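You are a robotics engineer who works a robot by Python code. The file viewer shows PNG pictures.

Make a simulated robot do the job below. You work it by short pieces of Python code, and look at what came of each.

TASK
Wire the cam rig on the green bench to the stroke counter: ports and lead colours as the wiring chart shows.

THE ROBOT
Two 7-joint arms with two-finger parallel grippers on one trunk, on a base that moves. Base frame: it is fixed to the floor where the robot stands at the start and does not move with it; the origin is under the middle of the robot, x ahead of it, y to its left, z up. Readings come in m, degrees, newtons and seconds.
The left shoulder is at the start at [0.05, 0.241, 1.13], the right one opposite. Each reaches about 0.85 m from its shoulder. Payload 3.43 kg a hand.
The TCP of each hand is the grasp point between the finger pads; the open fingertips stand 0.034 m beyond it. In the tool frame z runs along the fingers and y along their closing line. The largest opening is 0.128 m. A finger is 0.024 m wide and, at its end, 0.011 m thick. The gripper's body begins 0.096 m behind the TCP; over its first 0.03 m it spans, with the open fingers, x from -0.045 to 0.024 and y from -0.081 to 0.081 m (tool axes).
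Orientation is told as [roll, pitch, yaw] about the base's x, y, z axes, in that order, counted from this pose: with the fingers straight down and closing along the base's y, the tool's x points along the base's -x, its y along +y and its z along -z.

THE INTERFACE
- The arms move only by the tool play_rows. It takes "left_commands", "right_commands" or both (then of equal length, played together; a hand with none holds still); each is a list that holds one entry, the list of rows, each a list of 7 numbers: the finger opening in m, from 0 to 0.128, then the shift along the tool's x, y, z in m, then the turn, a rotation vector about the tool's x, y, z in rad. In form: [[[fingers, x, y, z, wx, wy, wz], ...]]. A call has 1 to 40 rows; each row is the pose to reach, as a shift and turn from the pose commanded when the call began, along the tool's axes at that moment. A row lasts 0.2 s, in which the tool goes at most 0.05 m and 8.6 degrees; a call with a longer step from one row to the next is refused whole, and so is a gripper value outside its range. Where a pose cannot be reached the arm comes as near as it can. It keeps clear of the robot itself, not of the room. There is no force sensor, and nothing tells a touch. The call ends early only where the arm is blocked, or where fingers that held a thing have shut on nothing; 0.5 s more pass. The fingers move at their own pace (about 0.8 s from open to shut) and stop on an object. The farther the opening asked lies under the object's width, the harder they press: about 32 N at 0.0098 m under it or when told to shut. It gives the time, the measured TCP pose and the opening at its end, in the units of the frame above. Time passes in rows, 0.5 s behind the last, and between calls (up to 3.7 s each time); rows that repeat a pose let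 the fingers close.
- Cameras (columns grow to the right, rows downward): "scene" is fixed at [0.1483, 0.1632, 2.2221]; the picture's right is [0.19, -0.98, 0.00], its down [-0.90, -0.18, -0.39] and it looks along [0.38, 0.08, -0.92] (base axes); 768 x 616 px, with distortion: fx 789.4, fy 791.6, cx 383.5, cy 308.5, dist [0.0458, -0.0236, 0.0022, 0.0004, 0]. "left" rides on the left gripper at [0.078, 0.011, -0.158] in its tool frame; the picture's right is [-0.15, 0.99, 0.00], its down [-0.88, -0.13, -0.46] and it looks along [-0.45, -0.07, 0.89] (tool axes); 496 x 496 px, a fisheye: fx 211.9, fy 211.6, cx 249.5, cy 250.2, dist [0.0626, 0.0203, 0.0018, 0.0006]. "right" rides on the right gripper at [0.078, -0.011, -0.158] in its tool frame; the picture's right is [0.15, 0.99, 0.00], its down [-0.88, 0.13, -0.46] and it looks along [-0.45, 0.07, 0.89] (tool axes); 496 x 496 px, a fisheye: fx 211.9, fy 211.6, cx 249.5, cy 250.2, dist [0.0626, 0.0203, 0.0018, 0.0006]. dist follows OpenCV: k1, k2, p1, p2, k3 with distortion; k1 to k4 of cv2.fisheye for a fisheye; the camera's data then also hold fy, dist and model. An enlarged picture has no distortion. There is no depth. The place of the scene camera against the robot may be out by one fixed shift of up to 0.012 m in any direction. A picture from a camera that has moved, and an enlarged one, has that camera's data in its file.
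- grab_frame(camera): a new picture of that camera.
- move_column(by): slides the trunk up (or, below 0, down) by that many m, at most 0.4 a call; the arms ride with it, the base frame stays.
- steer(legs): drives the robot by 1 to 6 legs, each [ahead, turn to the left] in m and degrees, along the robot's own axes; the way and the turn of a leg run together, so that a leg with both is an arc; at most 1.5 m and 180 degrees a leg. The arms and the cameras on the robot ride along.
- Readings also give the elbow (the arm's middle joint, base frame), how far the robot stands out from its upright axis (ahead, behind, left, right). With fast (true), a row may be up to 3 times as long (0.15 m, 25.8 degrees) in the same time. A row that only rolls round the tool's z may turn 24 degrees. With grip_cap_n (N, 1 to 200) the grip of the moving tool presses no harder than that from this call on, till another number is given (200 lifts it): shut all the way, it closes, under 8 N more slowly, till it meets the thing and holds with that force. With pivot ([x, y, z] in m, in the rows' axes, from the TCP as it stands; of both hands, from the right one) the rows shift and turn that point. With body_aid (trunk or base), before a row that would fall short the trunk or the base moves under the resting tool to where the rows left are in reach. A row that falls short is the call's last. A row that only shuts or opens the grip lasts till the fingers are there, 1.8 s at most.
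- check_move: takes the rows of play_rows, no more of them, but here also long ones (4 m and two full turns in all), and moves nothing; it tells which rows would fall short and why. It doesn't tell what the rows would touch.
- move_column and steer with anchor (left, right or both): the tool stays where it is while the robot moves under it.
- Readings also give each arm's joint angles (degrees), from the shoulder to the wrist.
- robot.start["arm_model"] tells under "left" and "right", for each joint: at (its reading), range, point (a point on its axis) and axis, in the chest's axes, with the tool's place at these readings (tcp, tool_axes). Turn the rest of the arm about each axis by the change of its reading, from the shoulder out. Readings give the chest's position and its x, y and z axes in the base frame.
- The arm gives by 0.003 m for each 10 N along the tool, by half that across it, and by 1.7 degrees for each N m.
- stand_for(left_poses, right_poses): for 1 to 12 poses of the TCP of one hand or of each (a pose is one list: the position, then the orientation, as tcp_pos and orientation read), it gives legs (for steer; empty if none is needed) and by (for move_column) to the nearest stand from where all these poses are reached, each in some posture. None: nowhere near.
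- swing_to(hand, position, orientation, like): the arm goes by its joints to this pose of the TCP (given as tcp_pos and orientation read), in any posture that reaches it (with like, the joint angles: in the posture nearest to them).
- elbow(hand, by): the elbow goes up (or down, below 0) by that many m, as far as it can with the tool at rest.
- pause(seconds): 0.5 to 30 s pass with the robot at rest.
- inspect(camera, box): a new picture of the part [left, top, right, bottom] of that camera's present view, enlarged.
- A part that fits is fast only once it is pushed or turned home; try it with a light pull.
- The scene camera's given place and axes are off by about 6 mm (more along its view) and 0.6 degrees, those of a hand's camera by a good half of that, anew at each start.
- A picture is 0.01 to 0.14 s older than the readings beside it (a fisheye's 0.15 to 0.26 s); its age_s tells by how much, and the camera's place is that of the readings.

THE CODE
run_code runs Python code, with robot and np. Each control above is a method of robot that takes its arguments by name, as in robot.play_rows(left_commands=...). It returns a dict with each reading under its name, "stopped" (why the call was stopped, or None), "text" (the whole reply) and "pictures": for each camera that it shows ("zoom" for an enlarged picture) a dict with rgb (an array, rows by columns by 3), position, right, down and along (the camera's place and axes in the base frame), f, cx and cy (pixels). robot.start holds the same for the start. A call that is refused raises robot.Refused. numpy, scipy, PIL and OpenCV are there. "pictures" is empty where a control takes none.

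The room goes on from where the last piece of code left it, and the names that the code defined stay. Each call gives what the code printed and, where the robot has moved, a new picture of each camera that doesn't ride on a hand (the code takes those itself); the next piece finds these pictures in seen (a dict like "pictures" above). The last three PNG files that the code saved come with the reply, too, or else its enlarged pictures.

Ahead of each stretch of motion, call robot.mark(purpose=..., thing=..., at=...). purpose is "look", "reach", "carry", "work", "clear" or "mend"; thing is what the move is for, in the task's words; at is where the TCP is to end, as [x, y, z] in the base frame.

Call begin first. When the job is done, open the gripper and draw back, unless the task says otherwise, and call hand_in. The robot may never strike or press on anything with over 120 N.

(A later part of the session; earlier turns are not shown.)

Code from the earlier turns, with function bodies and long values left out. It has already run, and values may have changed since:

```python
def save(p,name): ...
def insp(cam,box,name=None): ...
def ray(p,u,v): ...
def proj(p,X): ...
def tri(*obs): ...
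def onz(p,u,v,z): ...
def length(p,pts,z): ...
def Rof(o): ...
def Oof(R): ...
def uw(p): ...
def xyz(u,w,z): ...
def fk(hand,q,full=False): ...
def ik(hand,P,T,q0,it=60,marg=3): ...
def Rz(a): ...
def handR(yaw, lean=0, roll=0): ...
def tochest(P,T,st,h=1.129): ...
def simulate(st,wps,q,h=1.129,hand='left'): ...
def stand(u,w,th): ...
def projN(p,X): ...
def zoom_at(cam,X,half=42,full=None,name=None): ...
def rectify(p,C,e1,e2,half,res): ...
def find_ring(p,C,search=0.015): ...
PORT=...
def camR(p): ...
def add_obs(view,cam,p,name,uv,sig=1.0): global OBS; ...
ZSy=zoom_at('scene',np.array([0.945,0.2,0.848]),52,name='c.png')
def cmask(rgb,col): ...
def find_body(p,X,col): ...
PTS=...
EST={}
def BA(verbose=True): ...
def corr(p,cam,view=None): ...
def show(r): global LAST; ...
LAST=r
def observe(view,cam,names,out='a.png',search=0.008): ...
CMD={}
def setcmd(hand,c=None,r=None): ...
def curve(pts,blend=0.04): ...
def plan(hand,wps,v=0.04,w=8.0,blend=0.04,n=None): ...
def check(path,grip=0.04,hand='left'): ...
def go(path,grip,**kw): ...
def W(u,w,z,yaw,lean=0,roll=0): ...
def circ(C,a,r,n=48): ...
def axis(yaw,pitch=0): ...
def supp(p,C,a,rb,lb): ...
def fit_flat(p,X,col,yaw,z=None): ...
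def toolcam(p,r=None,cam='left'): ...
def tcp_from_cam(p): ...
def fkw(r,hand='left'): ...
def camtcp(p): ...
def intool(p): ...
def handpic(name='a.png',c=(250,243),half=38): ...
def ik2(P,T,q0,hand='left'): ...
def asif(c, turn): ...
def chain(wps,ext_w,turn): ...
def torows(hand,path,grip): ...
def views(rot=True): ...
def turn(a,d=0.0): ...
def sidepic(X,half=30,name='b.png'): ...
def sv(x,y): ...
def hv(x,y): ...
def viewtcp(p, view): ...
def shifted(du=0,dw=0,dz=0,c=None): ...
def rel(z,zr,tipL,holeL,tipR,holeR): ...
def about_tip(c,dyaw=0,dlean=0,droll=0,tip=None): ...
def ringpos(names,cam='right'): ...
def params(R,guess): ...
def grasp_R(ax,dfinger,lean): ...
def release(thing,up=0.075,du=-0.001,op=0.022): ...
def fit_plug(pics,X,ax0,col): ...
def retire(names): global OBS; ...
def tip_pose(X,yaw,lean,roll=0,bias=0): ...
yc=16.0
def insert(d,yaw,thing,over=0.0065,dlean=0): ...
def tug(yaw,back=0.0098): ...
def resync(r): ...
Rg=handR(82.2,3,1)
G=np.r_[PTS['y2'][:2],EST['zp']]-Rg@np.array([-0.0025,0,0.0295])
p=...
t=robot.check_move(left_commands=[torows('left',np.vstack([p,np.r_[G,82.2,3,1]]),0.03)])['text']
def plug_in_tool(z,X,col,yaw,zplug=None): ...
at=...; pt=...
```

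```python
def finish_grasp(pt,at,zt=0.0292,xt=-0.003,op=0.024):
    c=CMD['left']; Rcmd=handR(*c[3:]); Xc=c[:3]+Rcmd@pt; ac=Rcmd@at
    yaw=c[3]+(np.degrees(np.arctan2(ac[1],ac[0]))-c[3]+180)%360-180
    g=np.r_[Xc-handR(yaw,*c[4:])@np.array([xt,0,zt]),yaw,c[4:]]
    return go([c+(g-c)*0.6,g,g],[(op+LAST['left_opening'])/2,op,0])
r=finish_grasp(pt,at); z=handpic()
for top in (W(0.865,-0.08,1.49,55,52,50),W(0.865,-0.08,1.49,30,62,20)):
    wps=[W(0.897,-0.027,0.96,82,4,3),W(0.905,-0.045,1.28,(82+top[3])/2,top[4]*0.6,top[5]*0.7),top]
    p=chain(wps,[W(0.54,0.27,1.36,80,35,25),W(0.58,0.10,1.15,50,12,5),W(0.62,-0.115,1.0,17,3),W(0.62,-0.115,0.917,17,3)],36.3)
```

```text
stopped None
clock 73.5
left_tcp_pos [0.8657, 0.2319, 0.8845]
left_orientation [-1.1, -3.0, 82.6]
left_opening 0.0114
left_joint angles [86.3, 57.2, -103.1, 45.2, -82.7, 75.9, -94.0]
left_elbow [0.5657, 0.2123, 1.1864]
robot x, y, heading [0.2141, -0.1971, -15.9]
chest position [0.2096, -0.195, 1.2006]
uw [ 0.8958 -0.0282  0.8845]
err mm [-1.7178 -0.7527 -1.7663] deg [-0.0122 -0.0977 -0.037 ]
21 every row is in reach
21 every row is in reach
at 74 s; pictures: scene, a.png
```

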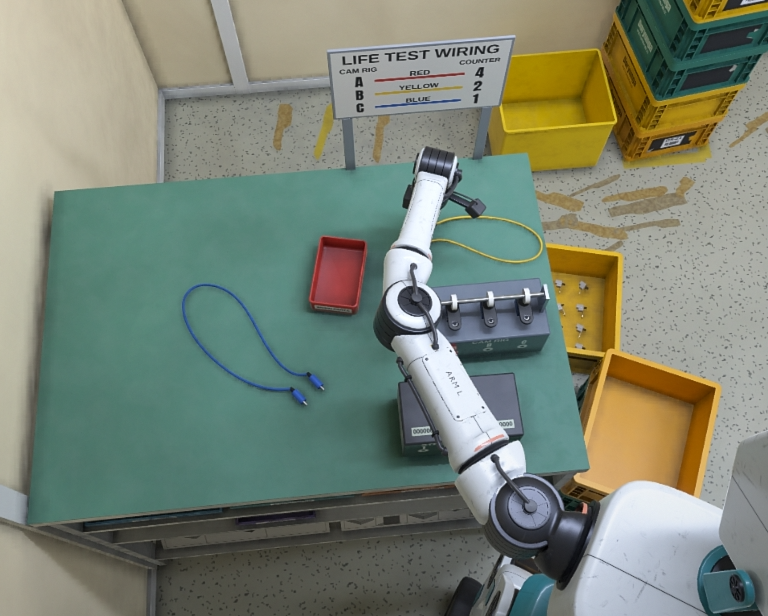

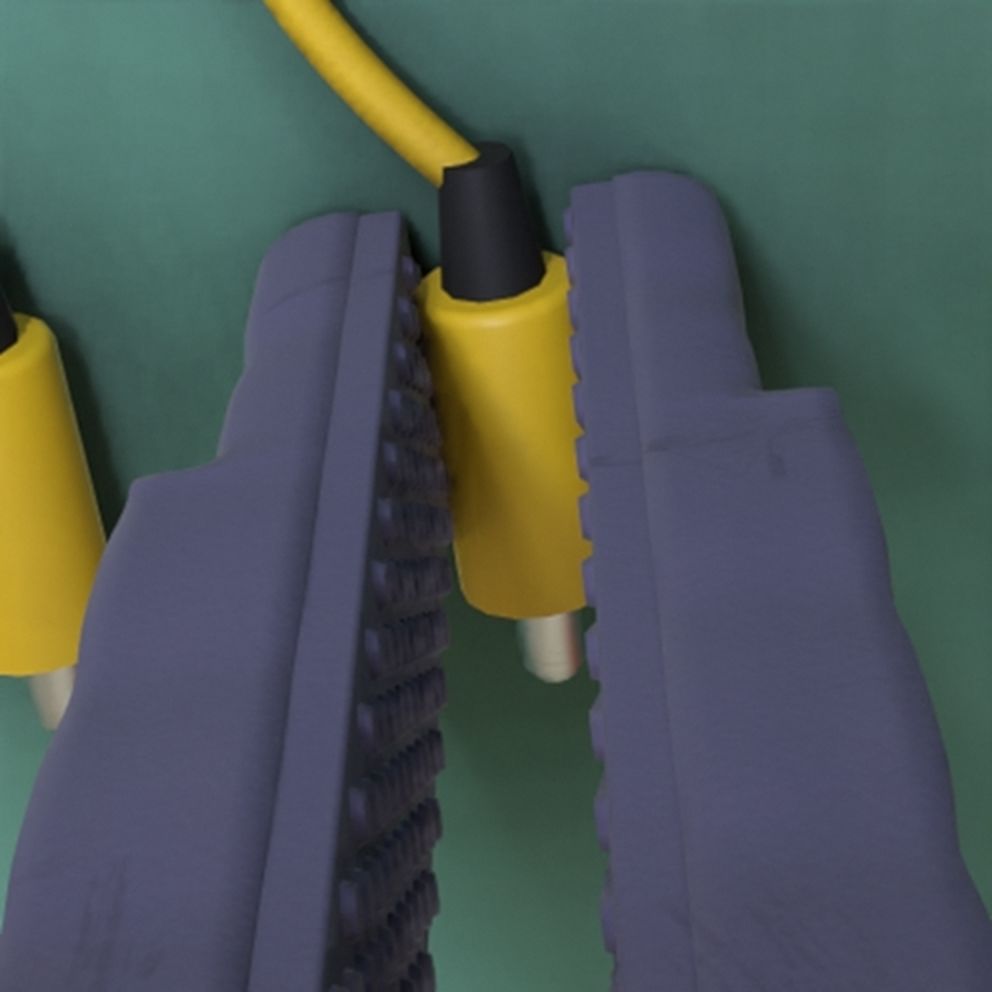

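```python
top=W(0.865,-0.08,1.48,30,60,20)
wps=[W(0.897,-0.027,0.96,82,4,3),W(0.91,-0.045,1.28,56,36,14),top]
p=plan('left',wps,v=0.038,blend=0.08)
t=robot.check_move(left_commands=[torows('left',p,0)])['text']; print(len(p),t)
if 'every row' in t:
    robot.mark(purpose='carry',thing='yellow lead',at=[float(x) for x in xyz(0.617,-0.115,0.918)])
    r=go(p,0); z=handpic(); Lf,Rf=views()
```

```text
17 every row is in reach
stopped None
clock 77.4
left_tcp_pos [0.8513, 0.1724, 1.4797]
left_orientation [-36.3, -54.5, 61.0]
left_opening 0.0115
left_joint angles [146.2, 54.1, -95.8, 72.0, -117.1, 93.1, -120.5]
left_elbow [0.4967, 0.2246, 1.3642]
robot x, y, heading [0.2141, -0.1971, -15.9]
chest position [0.2097, -0.195, 1.2011]
uw [ 0.8648 -0.081   1.4797]
err mm [ 0.0961 -1.0269 -0.3   ] deg [-0.0428 -0.1409  0.1561]
at 79 s; pictures: scene, a.png, c.png
```

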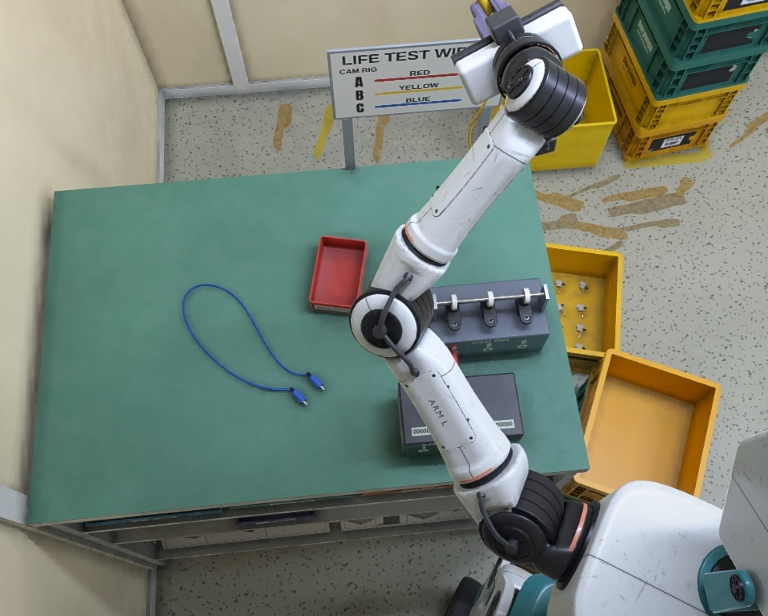

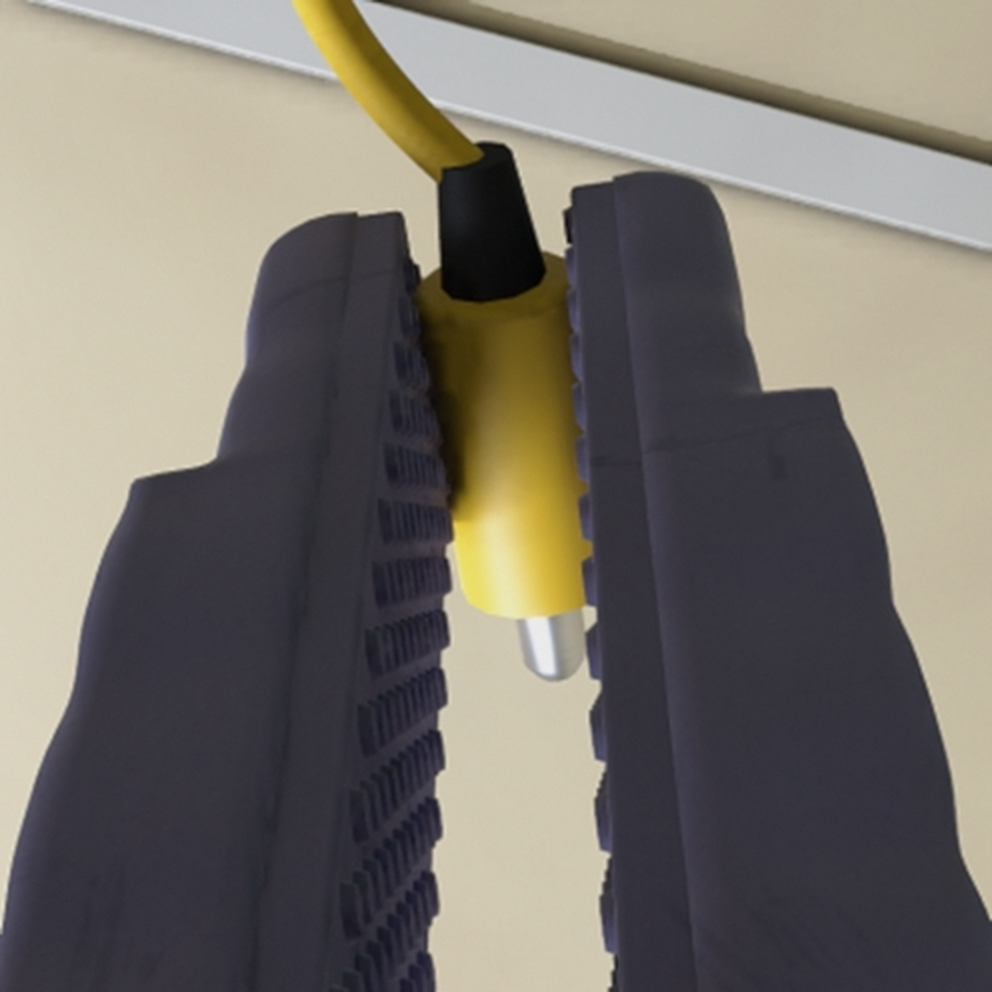

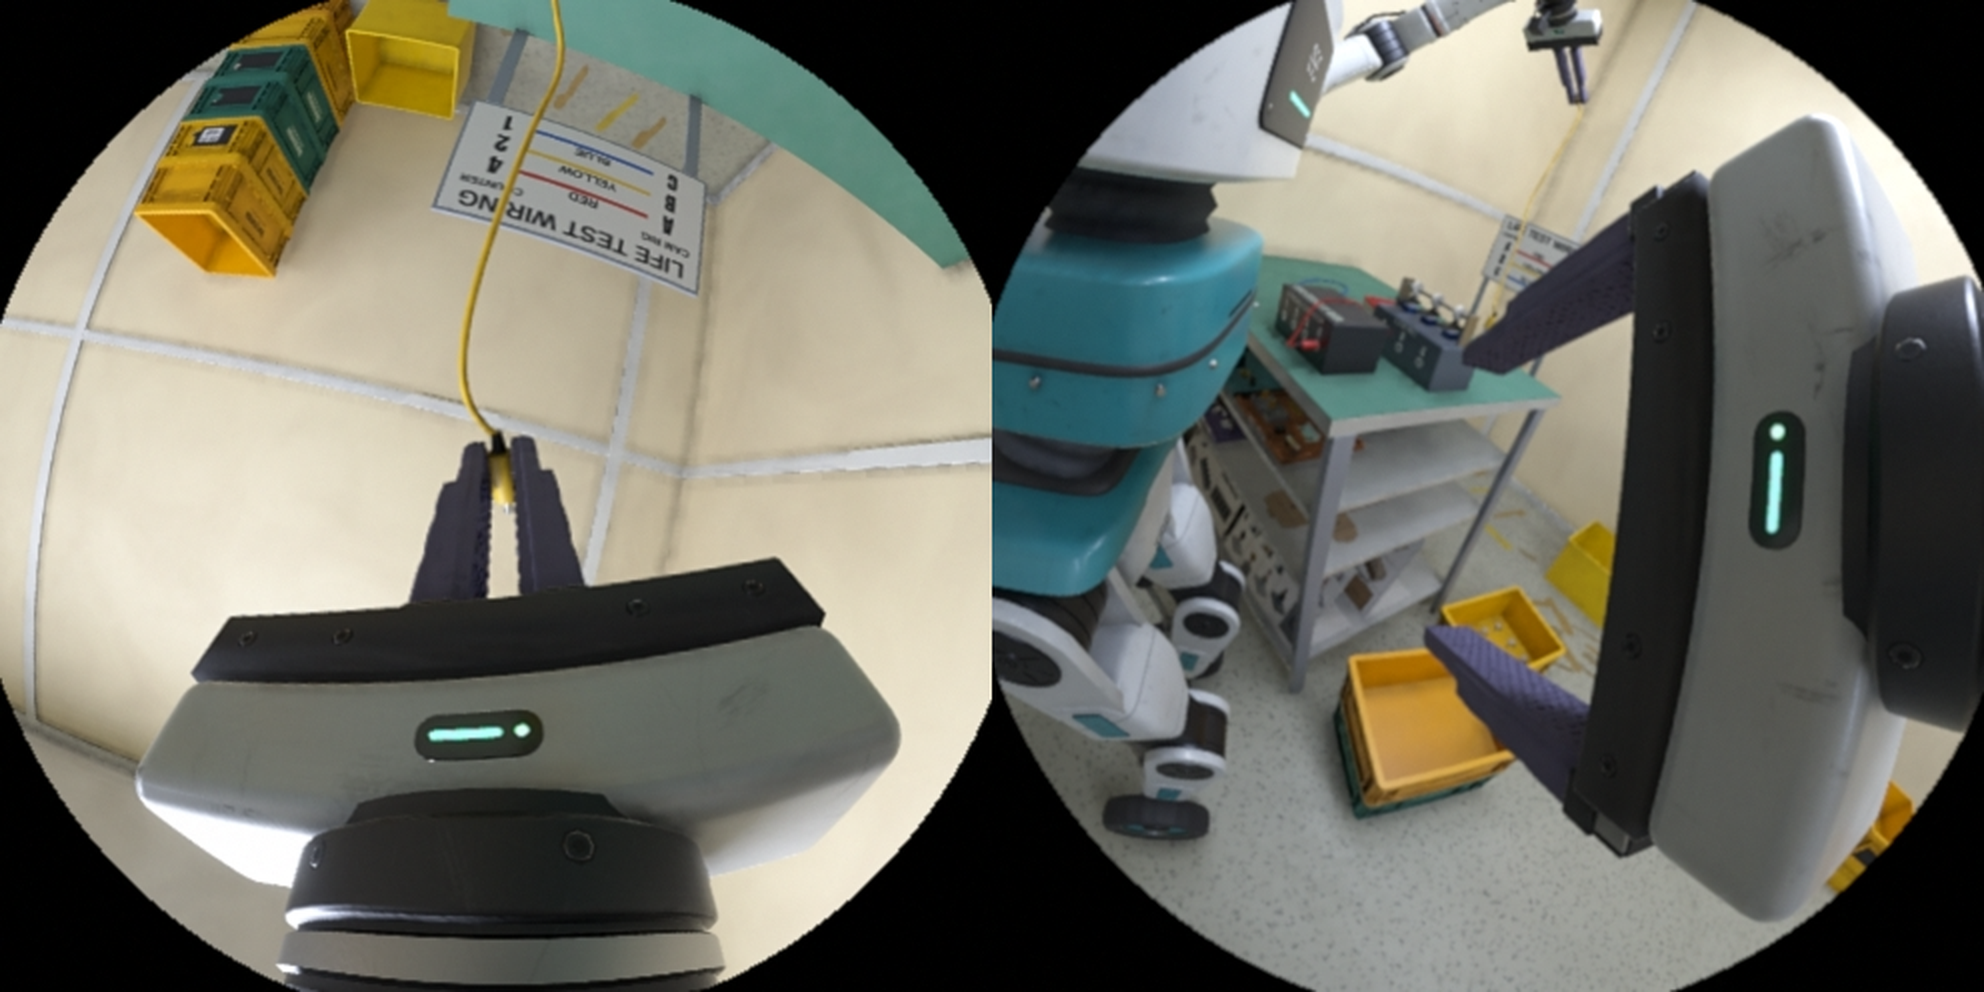

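```python
o,d=ray(corr(Rf,'right'),495-322/2,(1493-992)/2); s=((xyz(0.885,-0.07,0)-o)[:2]@d[:2])/(d[:2]@d[:2]); X=o+d*s; print(uw(X))
if X[2]>0.935:
    r=turn(36); resync(r); Lf,Rf=views()
```

```text
[ 0.9105 -0.1051  0.9523]
stopped None
clock 85.2
left_tcp_pos [0.5124, 0.479, 1.4791]
left_orientation [-36.1, -54.5, 97.0]
left_opening 0.0114
left_joint angles [146.1, 54.2, -95.8, 72.1, -117.2, 93.2, -120.4]
left_elbow [0.1931, 0.3127, 1.3646]
robot x, y, heading [0.2079, -0.1949, 20.3]
chest position [0.2097, -0.1951, 1.2011]
uw [0.629  0.3105 1.4791]
left err [ 9.2177 -1.3777 -0.9   ] [ 0.0345 -0.0237  0.1189]
right err [ 7.276  -0.3378  0.2   ] [-0.059  -0.1285 -0.0999]
at 86 s; pictures: scene, c.png
```

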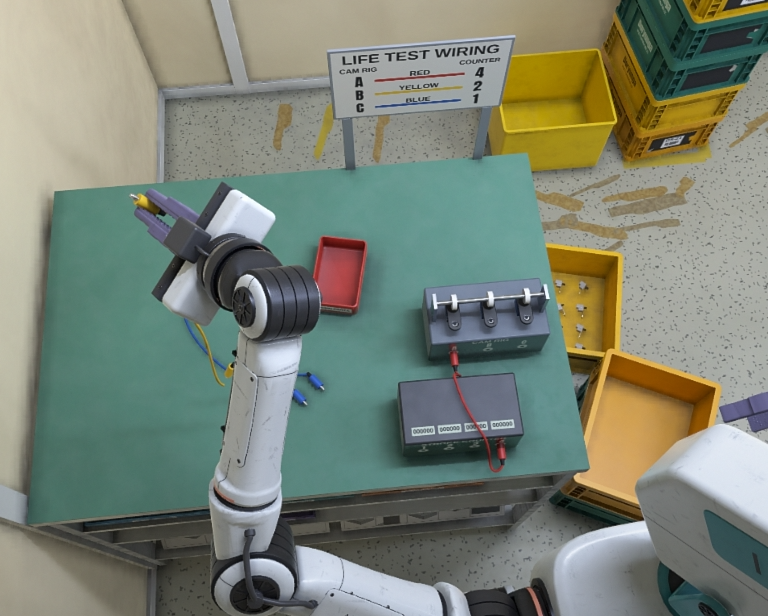

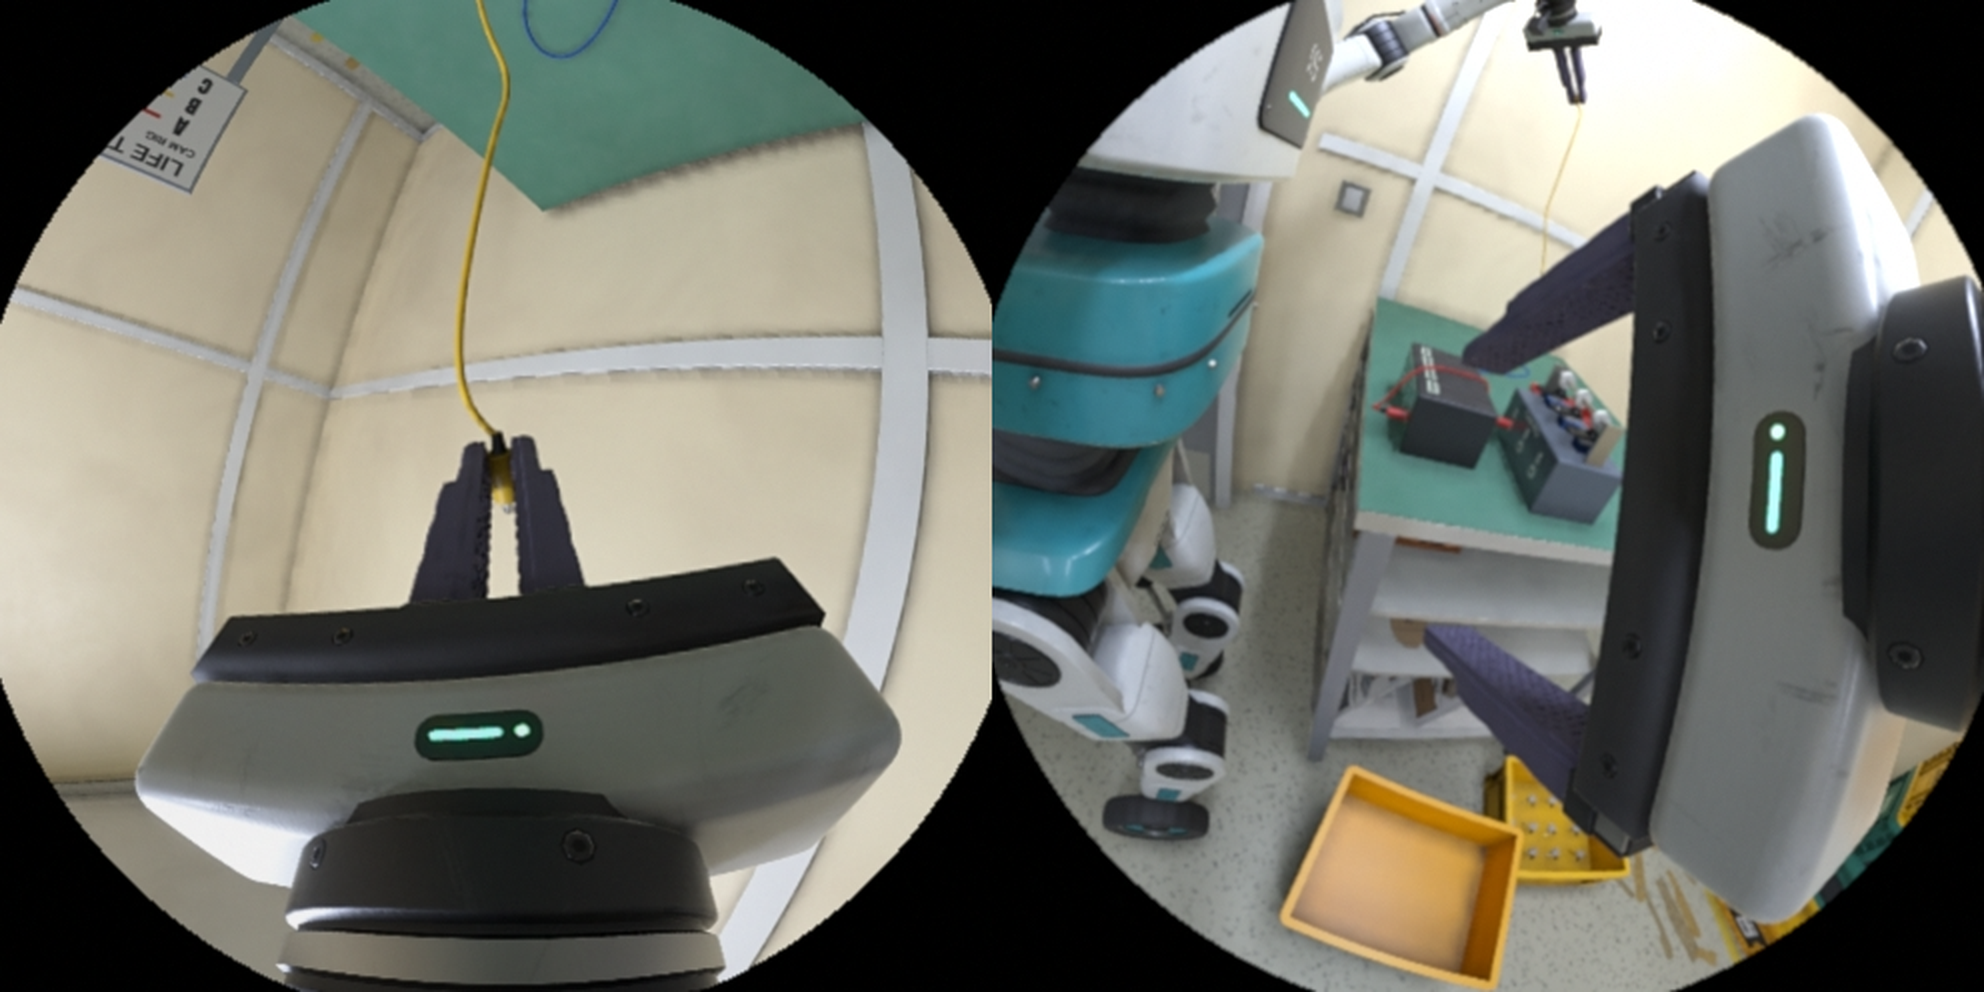

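```python
print(CMD['left'])
p=plan('left',[W(0.68,0.125,1.445,50,50,14),W(0.675,0.11,1.33,42,36,10),W(0.605,0.03,1.16,25,12,3),W(0.613,-0.1155,1.035,16.6,3),W(0.616,-0.1155,0.988,16.5,2)],v=0.029,w=7,blend=0.05)
t=robot.check_move(left_commands=[torows('left',p,0)])['text']; print(len(p),t)
if 'every row' in t:
    r=go(p,0); z=handpic(); zr=sidepic(xyz(0.625,-0.115,0.92)); Lf,Rf=views()
```

```text
[ 0.5124  0.479   1.4791 66.304  60.0437 20.0078]
27 every row is in reach
stopped None
clock 96.4
left_tcp_pos [0.6228, 0.0684, 0.9875]
left_orientation [-0.1, -2.0, 16.5]
left_opening 0.0114
left_joint angles [101.2, 27.5, -100.8, 94.6, -82.2, 82.7, -118.1]
left_elbow [0.3921, 0.2667, 1.251]
robot x, y, heading [0.2079, -0.1949, 20.4]
chest position [0.2097, -0.1951, 1.201]
uw [ 0.616  -0.1145  0.9875]
err mm [-0.292   0.9268 -0.5   ] deg [-0.0958 -0.0284 -0.0035]
at 96 s; pictures: scene, a.png, b.png, c.png
```

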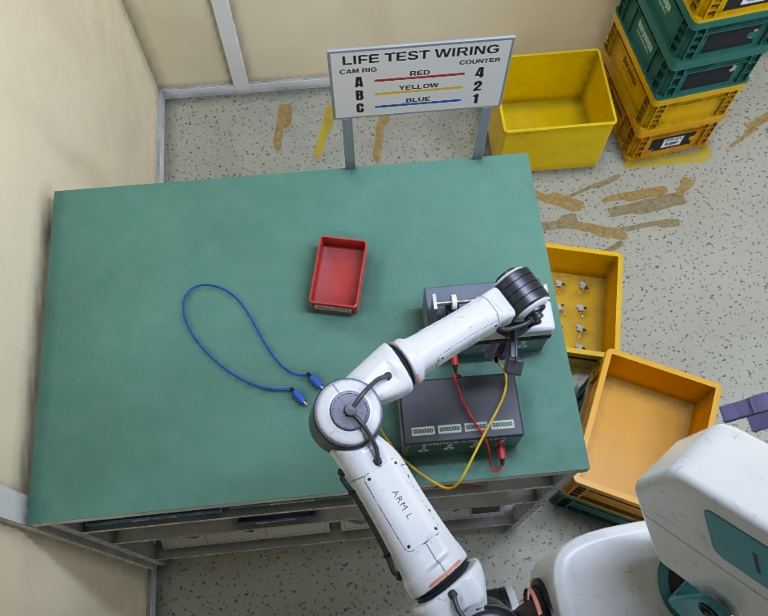

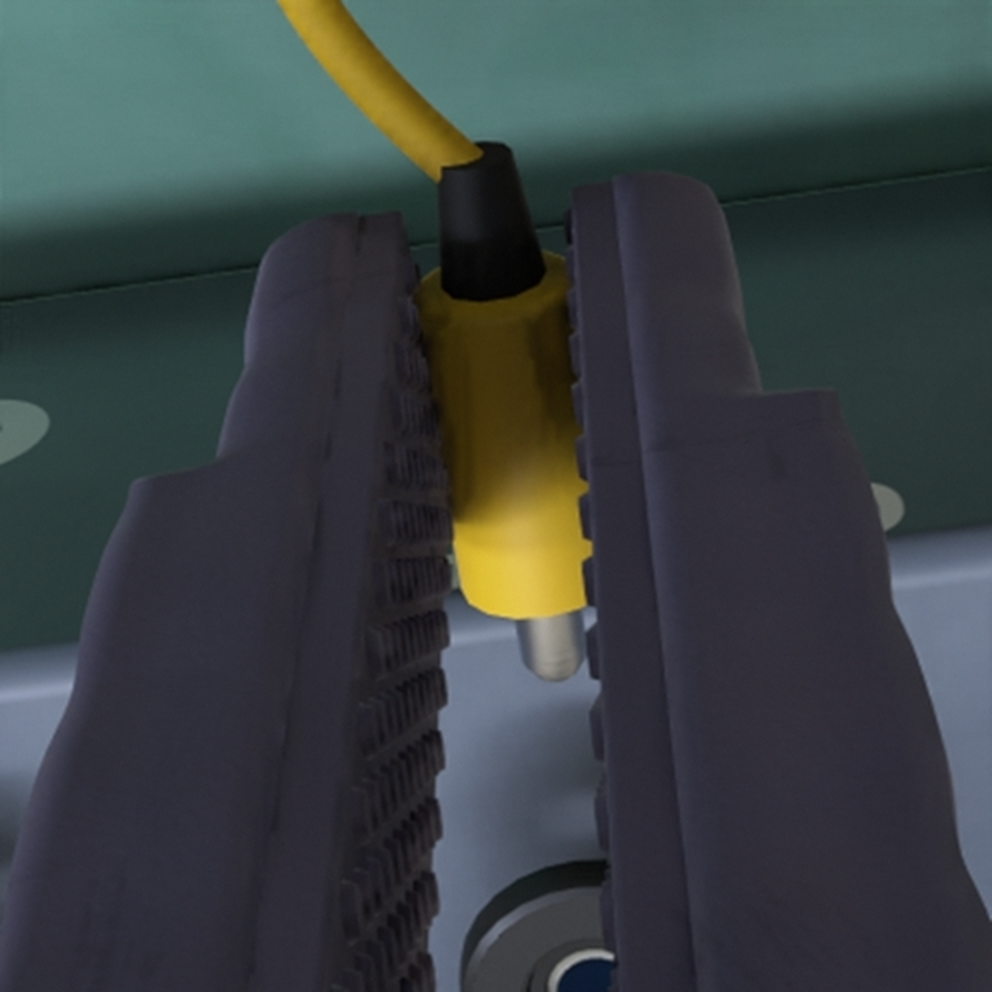

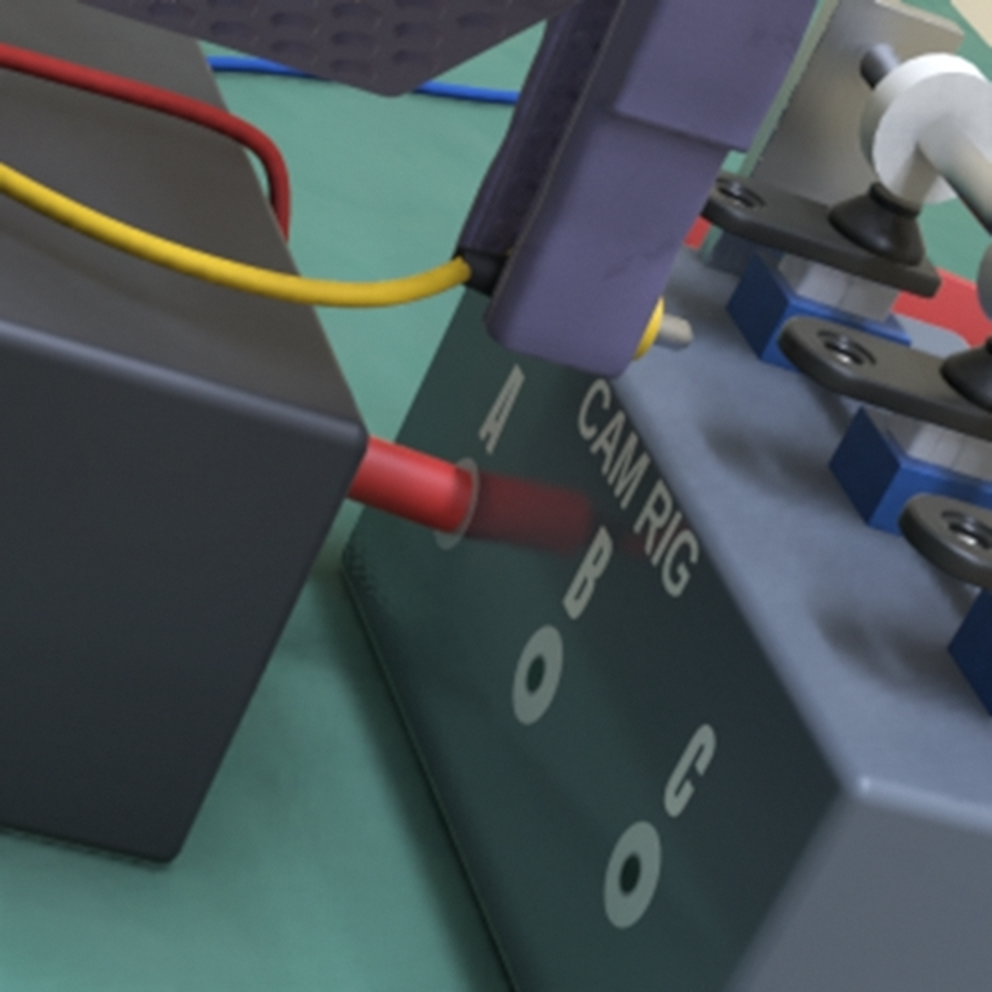

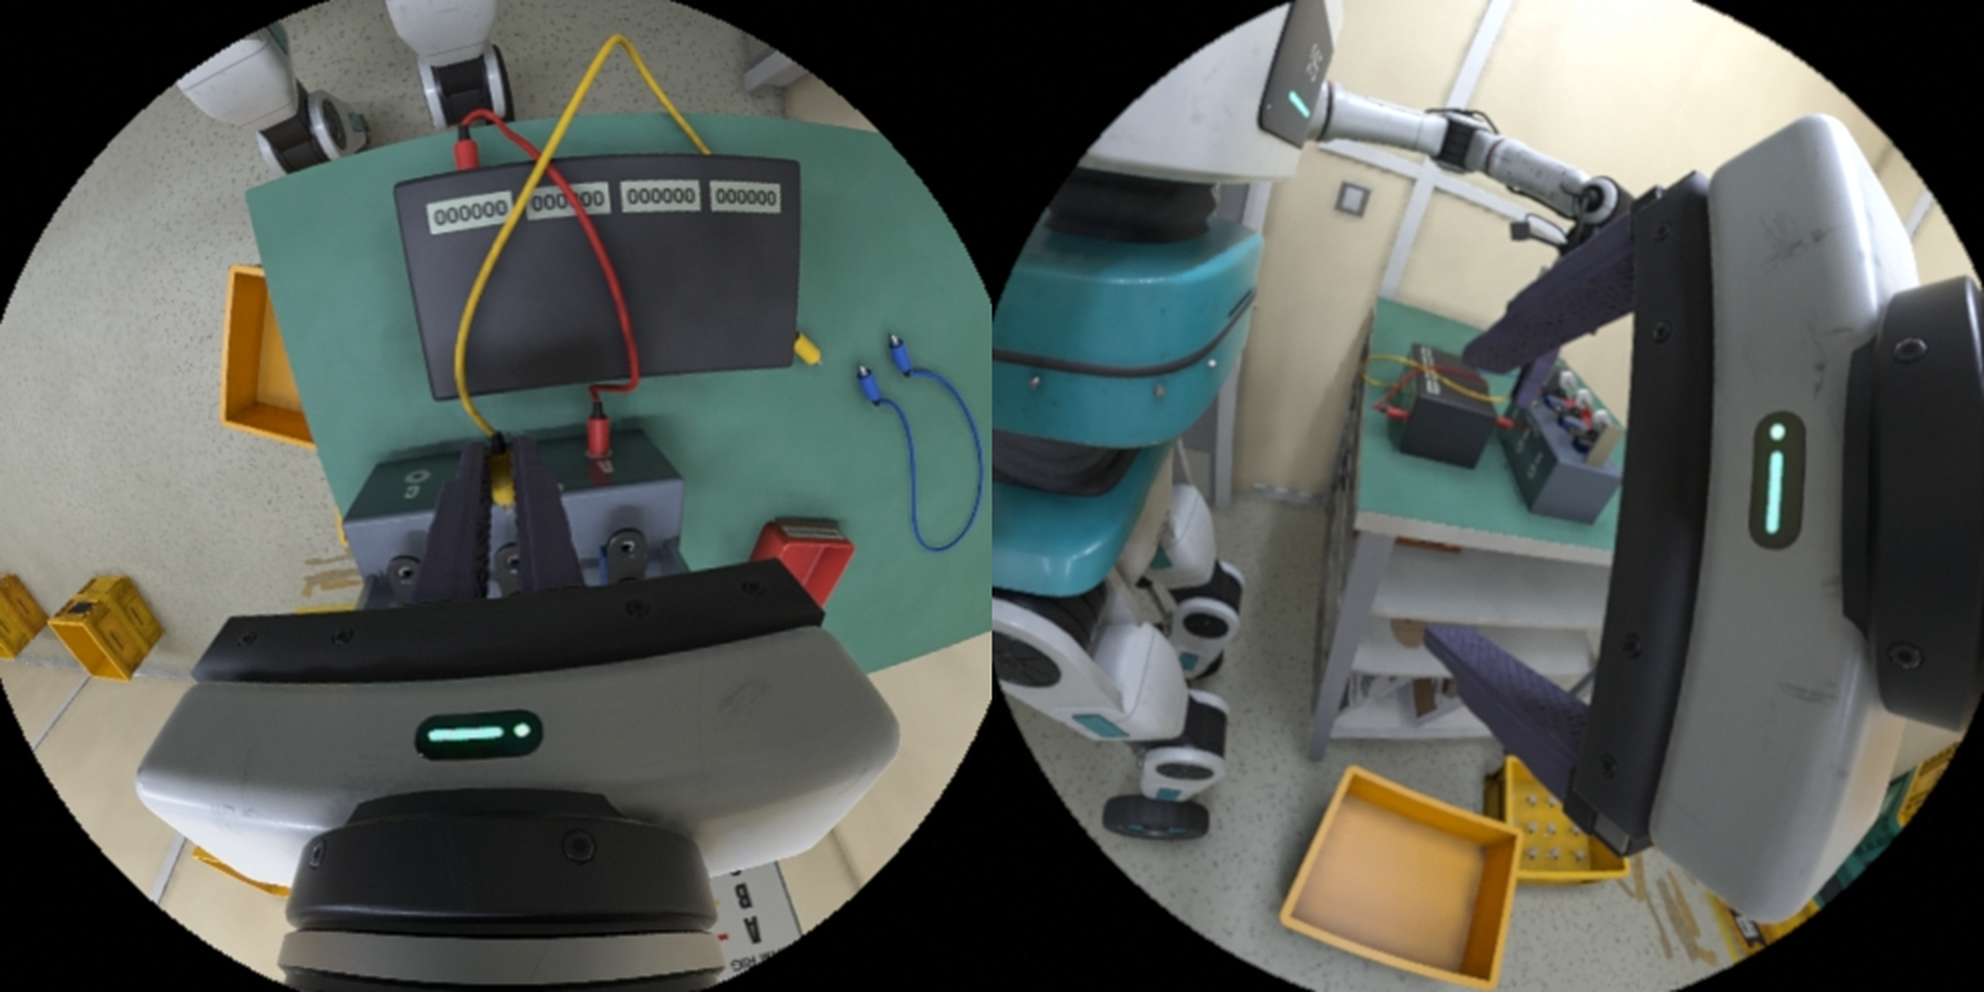

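```python
observe('L7','left',['C','b1','b2'],None); observe('R7','right',list('BC'),None)
PTS['t7']=xyz(0.645,-0.115,0.958); add_obs('L7','left',z,'t7',hv(555,673)); add_obs('R7','right',zr,'t7',sv(690,336))
BA(False); print({n:uw(PORT[n]) for n in 'BC'},uw(PTS['t7']))
Pv,Rv=viewtcp(z,'L7'); bias=Pv-CMD['left'][:3]; print('bias',uw(bias),Oof(Rv)); TIP=Rv.T@(PTS['t7']-Pv); print('tip in tool',TIP)
B_=tri((corr(z,'left','L7'),*hv(478,156)),(corr(zr,'right','R7'),*sv(466,266)))[0]; d=Rv.T@(PTS['t7']-B_); print('back',uw(B_),'axis in tool',d,np.degrees(np.arctan2(d[2],-d[0])))
```

```text
L7 C [-7.4702 -8.849 ] 0.85 1309.9
L7 b1 [-2.3024 -1.3642] 1.0 533.4
L7 b2 [-2.569  -1.1811] 1.0 628.5
R7 B [ 1.5278 -1.0772] 0.9 1333.6
R7 C [ 2.1304 -0.2448] 0.89 1341.6
{'B': array([ 0.6495, -0.1156,  0.8886]), 'C': array([ 0.6493, -0.1775,  0.8886])} [ 0.6458 -0.1151  0.9577]
bias [0.0014 0.0004 0.0002] [-0.0843 -2.0903 16.5555]
tip in tool [-0.0273  0.0002  0.0315]
back [ 0.6018 -0.1148  0.9575] axis in tool [-0.044  -0.0001  0.0013] 1.7450811880885833
at 96 s; pictures: 311_zoom.png, 313_zoom.png, 314_zoom.png
```

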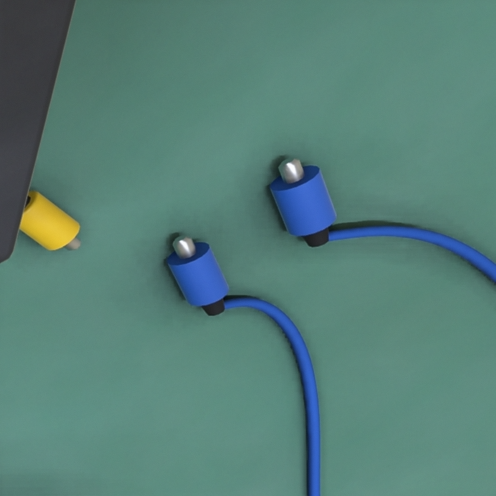

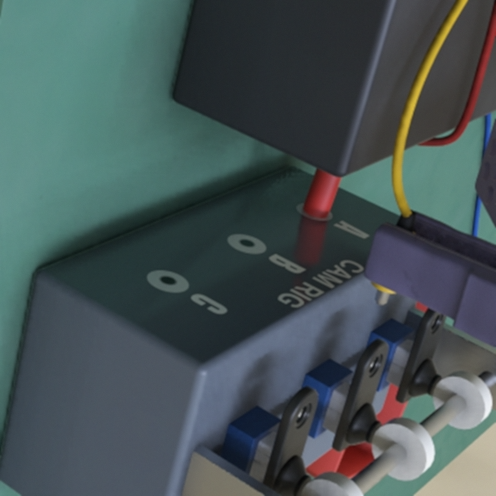

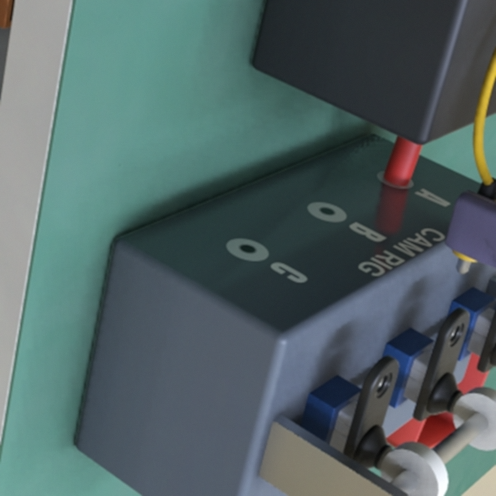

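```python
c=tip_pose(PORT['B']+xyz(-0.0038,0,0.0003),16.5,2.5,0,bias)
r=go(plan('left',[c],v=0.011),0); z=handpic(); zr=sidepic(PORT['B'],22); Lf,Rf=views()
```

```text
stopped None
clock 98.4
left_tcp_pos [0.6232, 0.0675, 0.9187]
left_orientation [-0.1, -2.4, 16.5]
left_opening 0.0114
left_joint angles [94.5, 27.0, -104.3, 94.6, -89.0, 76.2, -116.7]
left_elbow [0.3972, 0.263, 1.2201]
robot x, y, heading [0.2079, -0.1949, 20.4]
chest position [0.2096, -0.195, 1.201]
uw [ 0.6161 -0.1155  0.9187]
err mm [ 0.2127  0.5822 -0.2572] deg [-0.1242  0.0675 -0.0043]
at 99 s; pictures: scene, a.png, b.png, c.png
```

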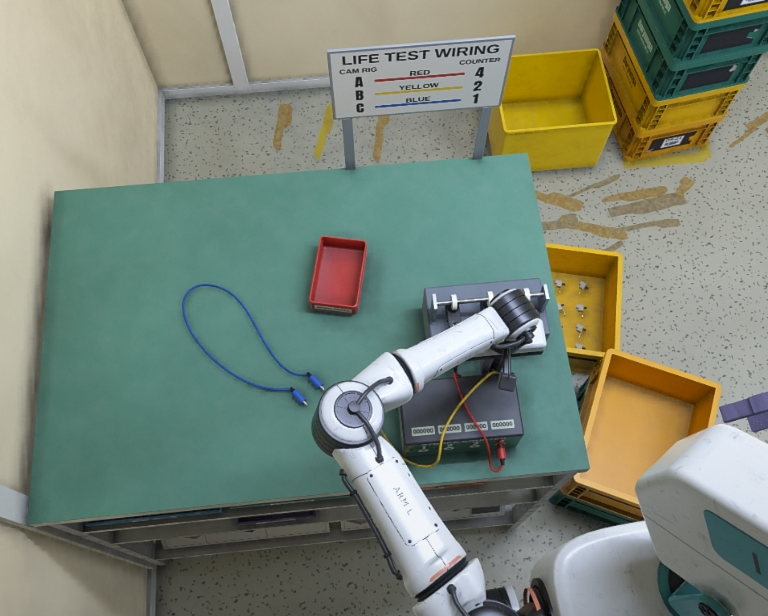

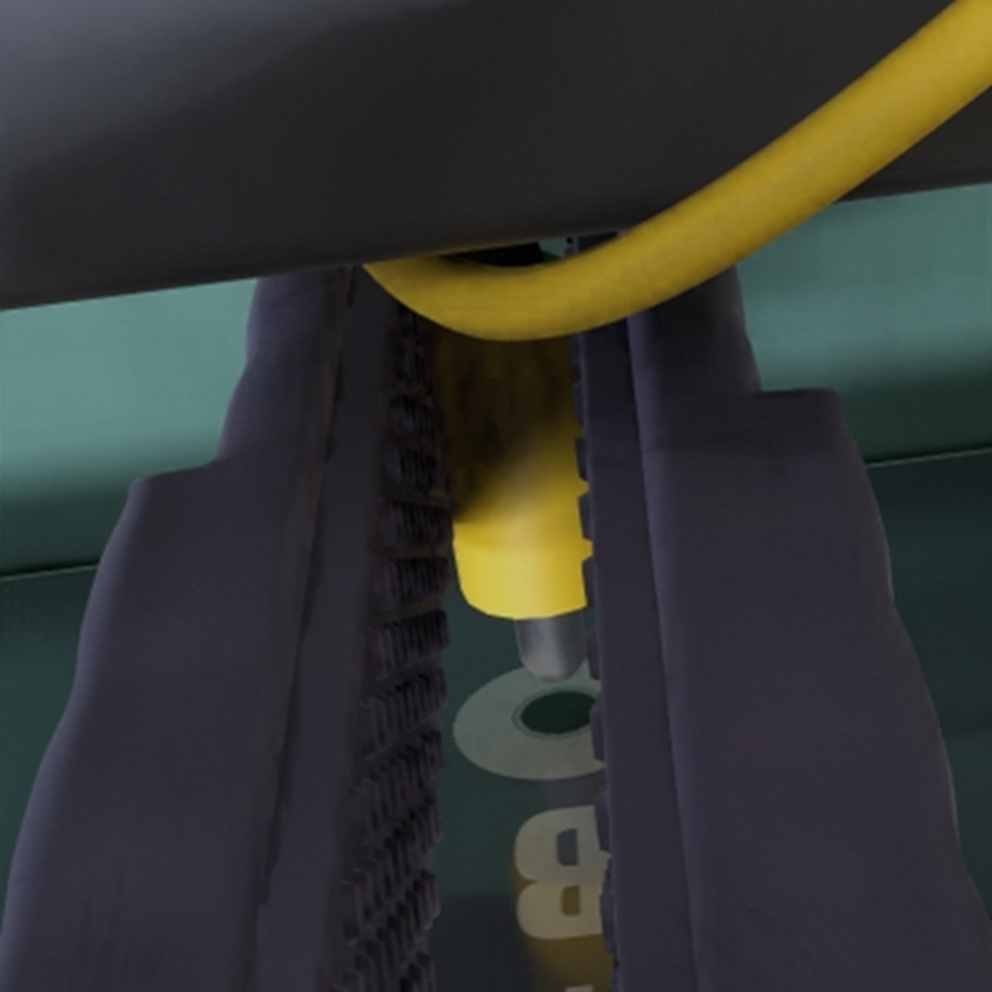

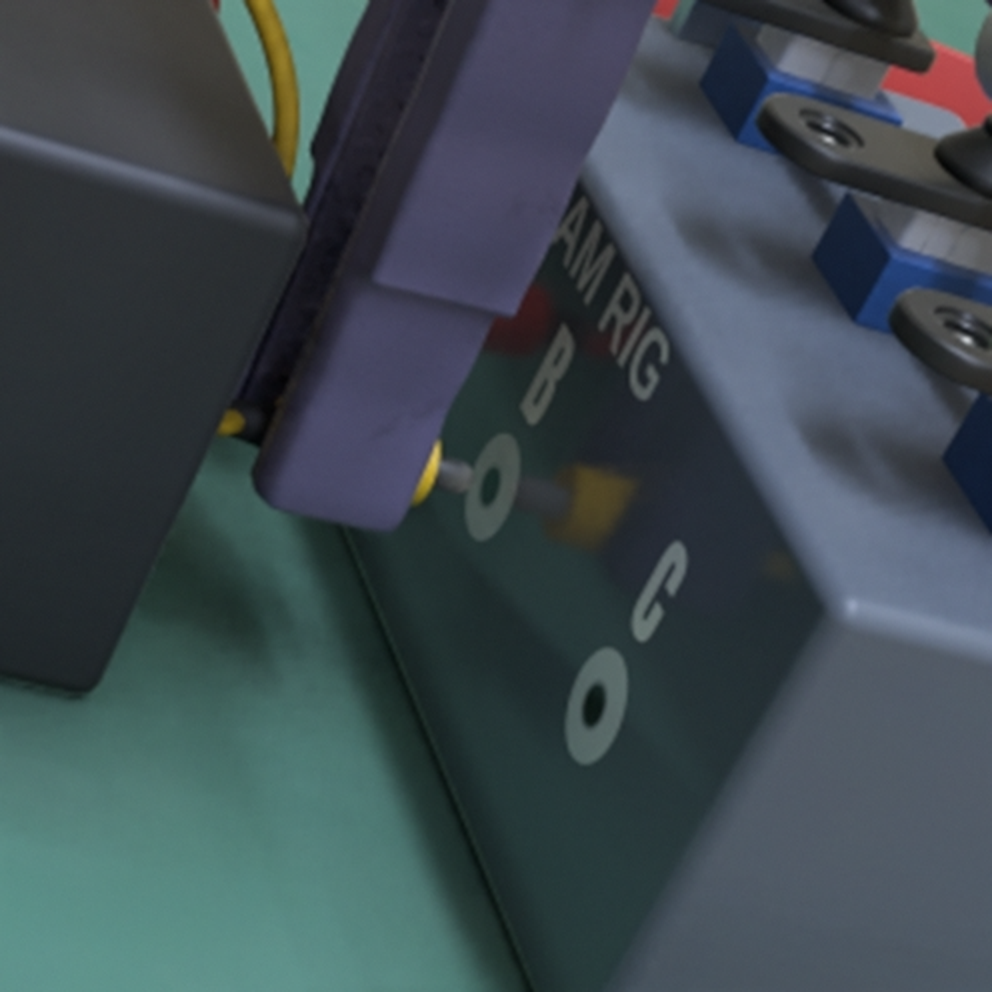

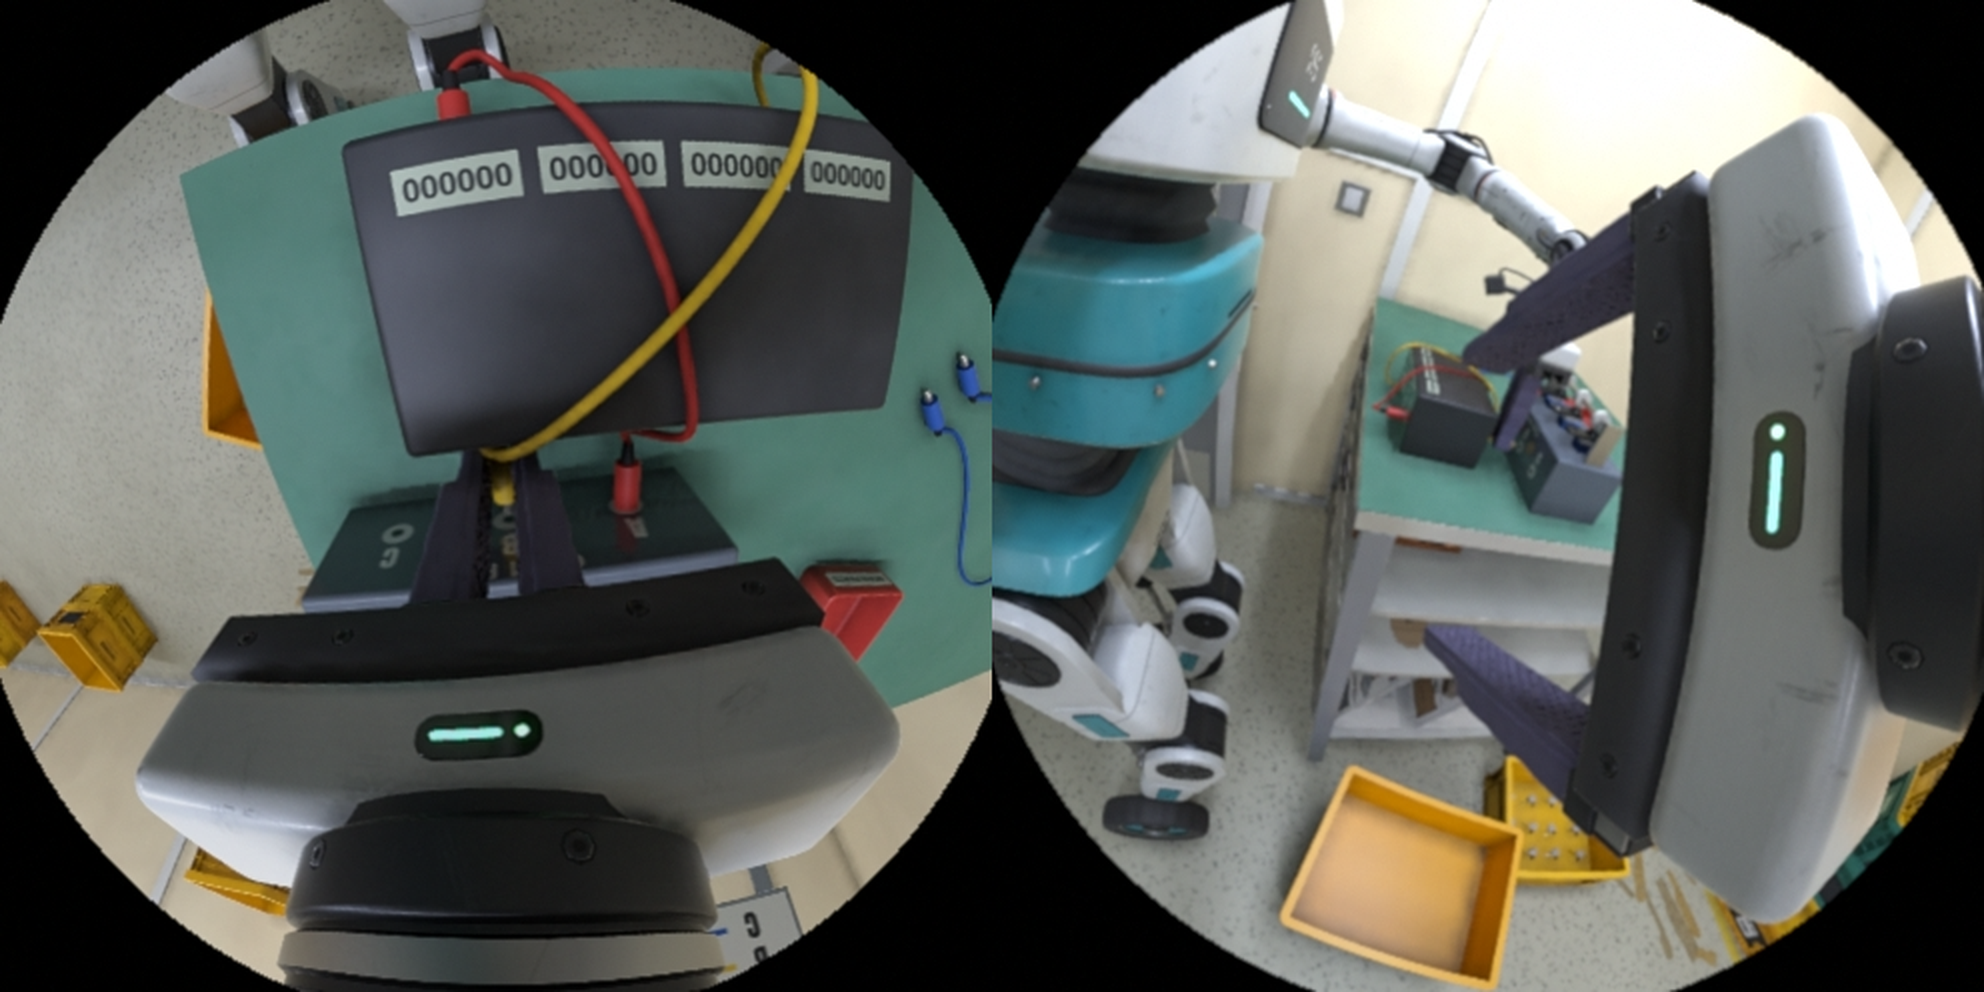

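```python
d=rel(z,zr,(555,673),(559,712),(470,480),(492,486))
r=insert(d,16.6,'yellow lead into cam rig port B',over=0.0065,dlean=0.7); z=handpic(); zr=sidepic(PORT['B'],22); ringpos('C','right')
```

```text
hole [ 0.6499 -0.1146  0.889 ] hole-tip mm [ 3.8149 -0.2062 -0.0583] resid 0.7229587580176744 0.4336315448978445
stopped None
clock 100.6
left_tcp_pos [0.6366, 0.0707, 0.9188]
left_orientation [0.0, -2.4, 16.4]
left_opening 0.0114
left_joint angles [94.0, 25.4, -104.0, 90.4, -88.3, 76.7, -119.4]
left_elbow [0.4019, 0.2605, 1.2166]
robot x, y, heading [0.2078, -0.1949, 20.4]
chest position [0.2099, -0.1955, 1.2015]
uw [ 0.6299 -0.1163  0.9188]
err mm [-5.5582 -1.7323  0.253 ] deg [-0.2265  0.7673 -0.1   ]
right C apparent shift u,w mm [1.1 2.5] 0.89
at 101 s; pictures: scene, a.png, b.png
```

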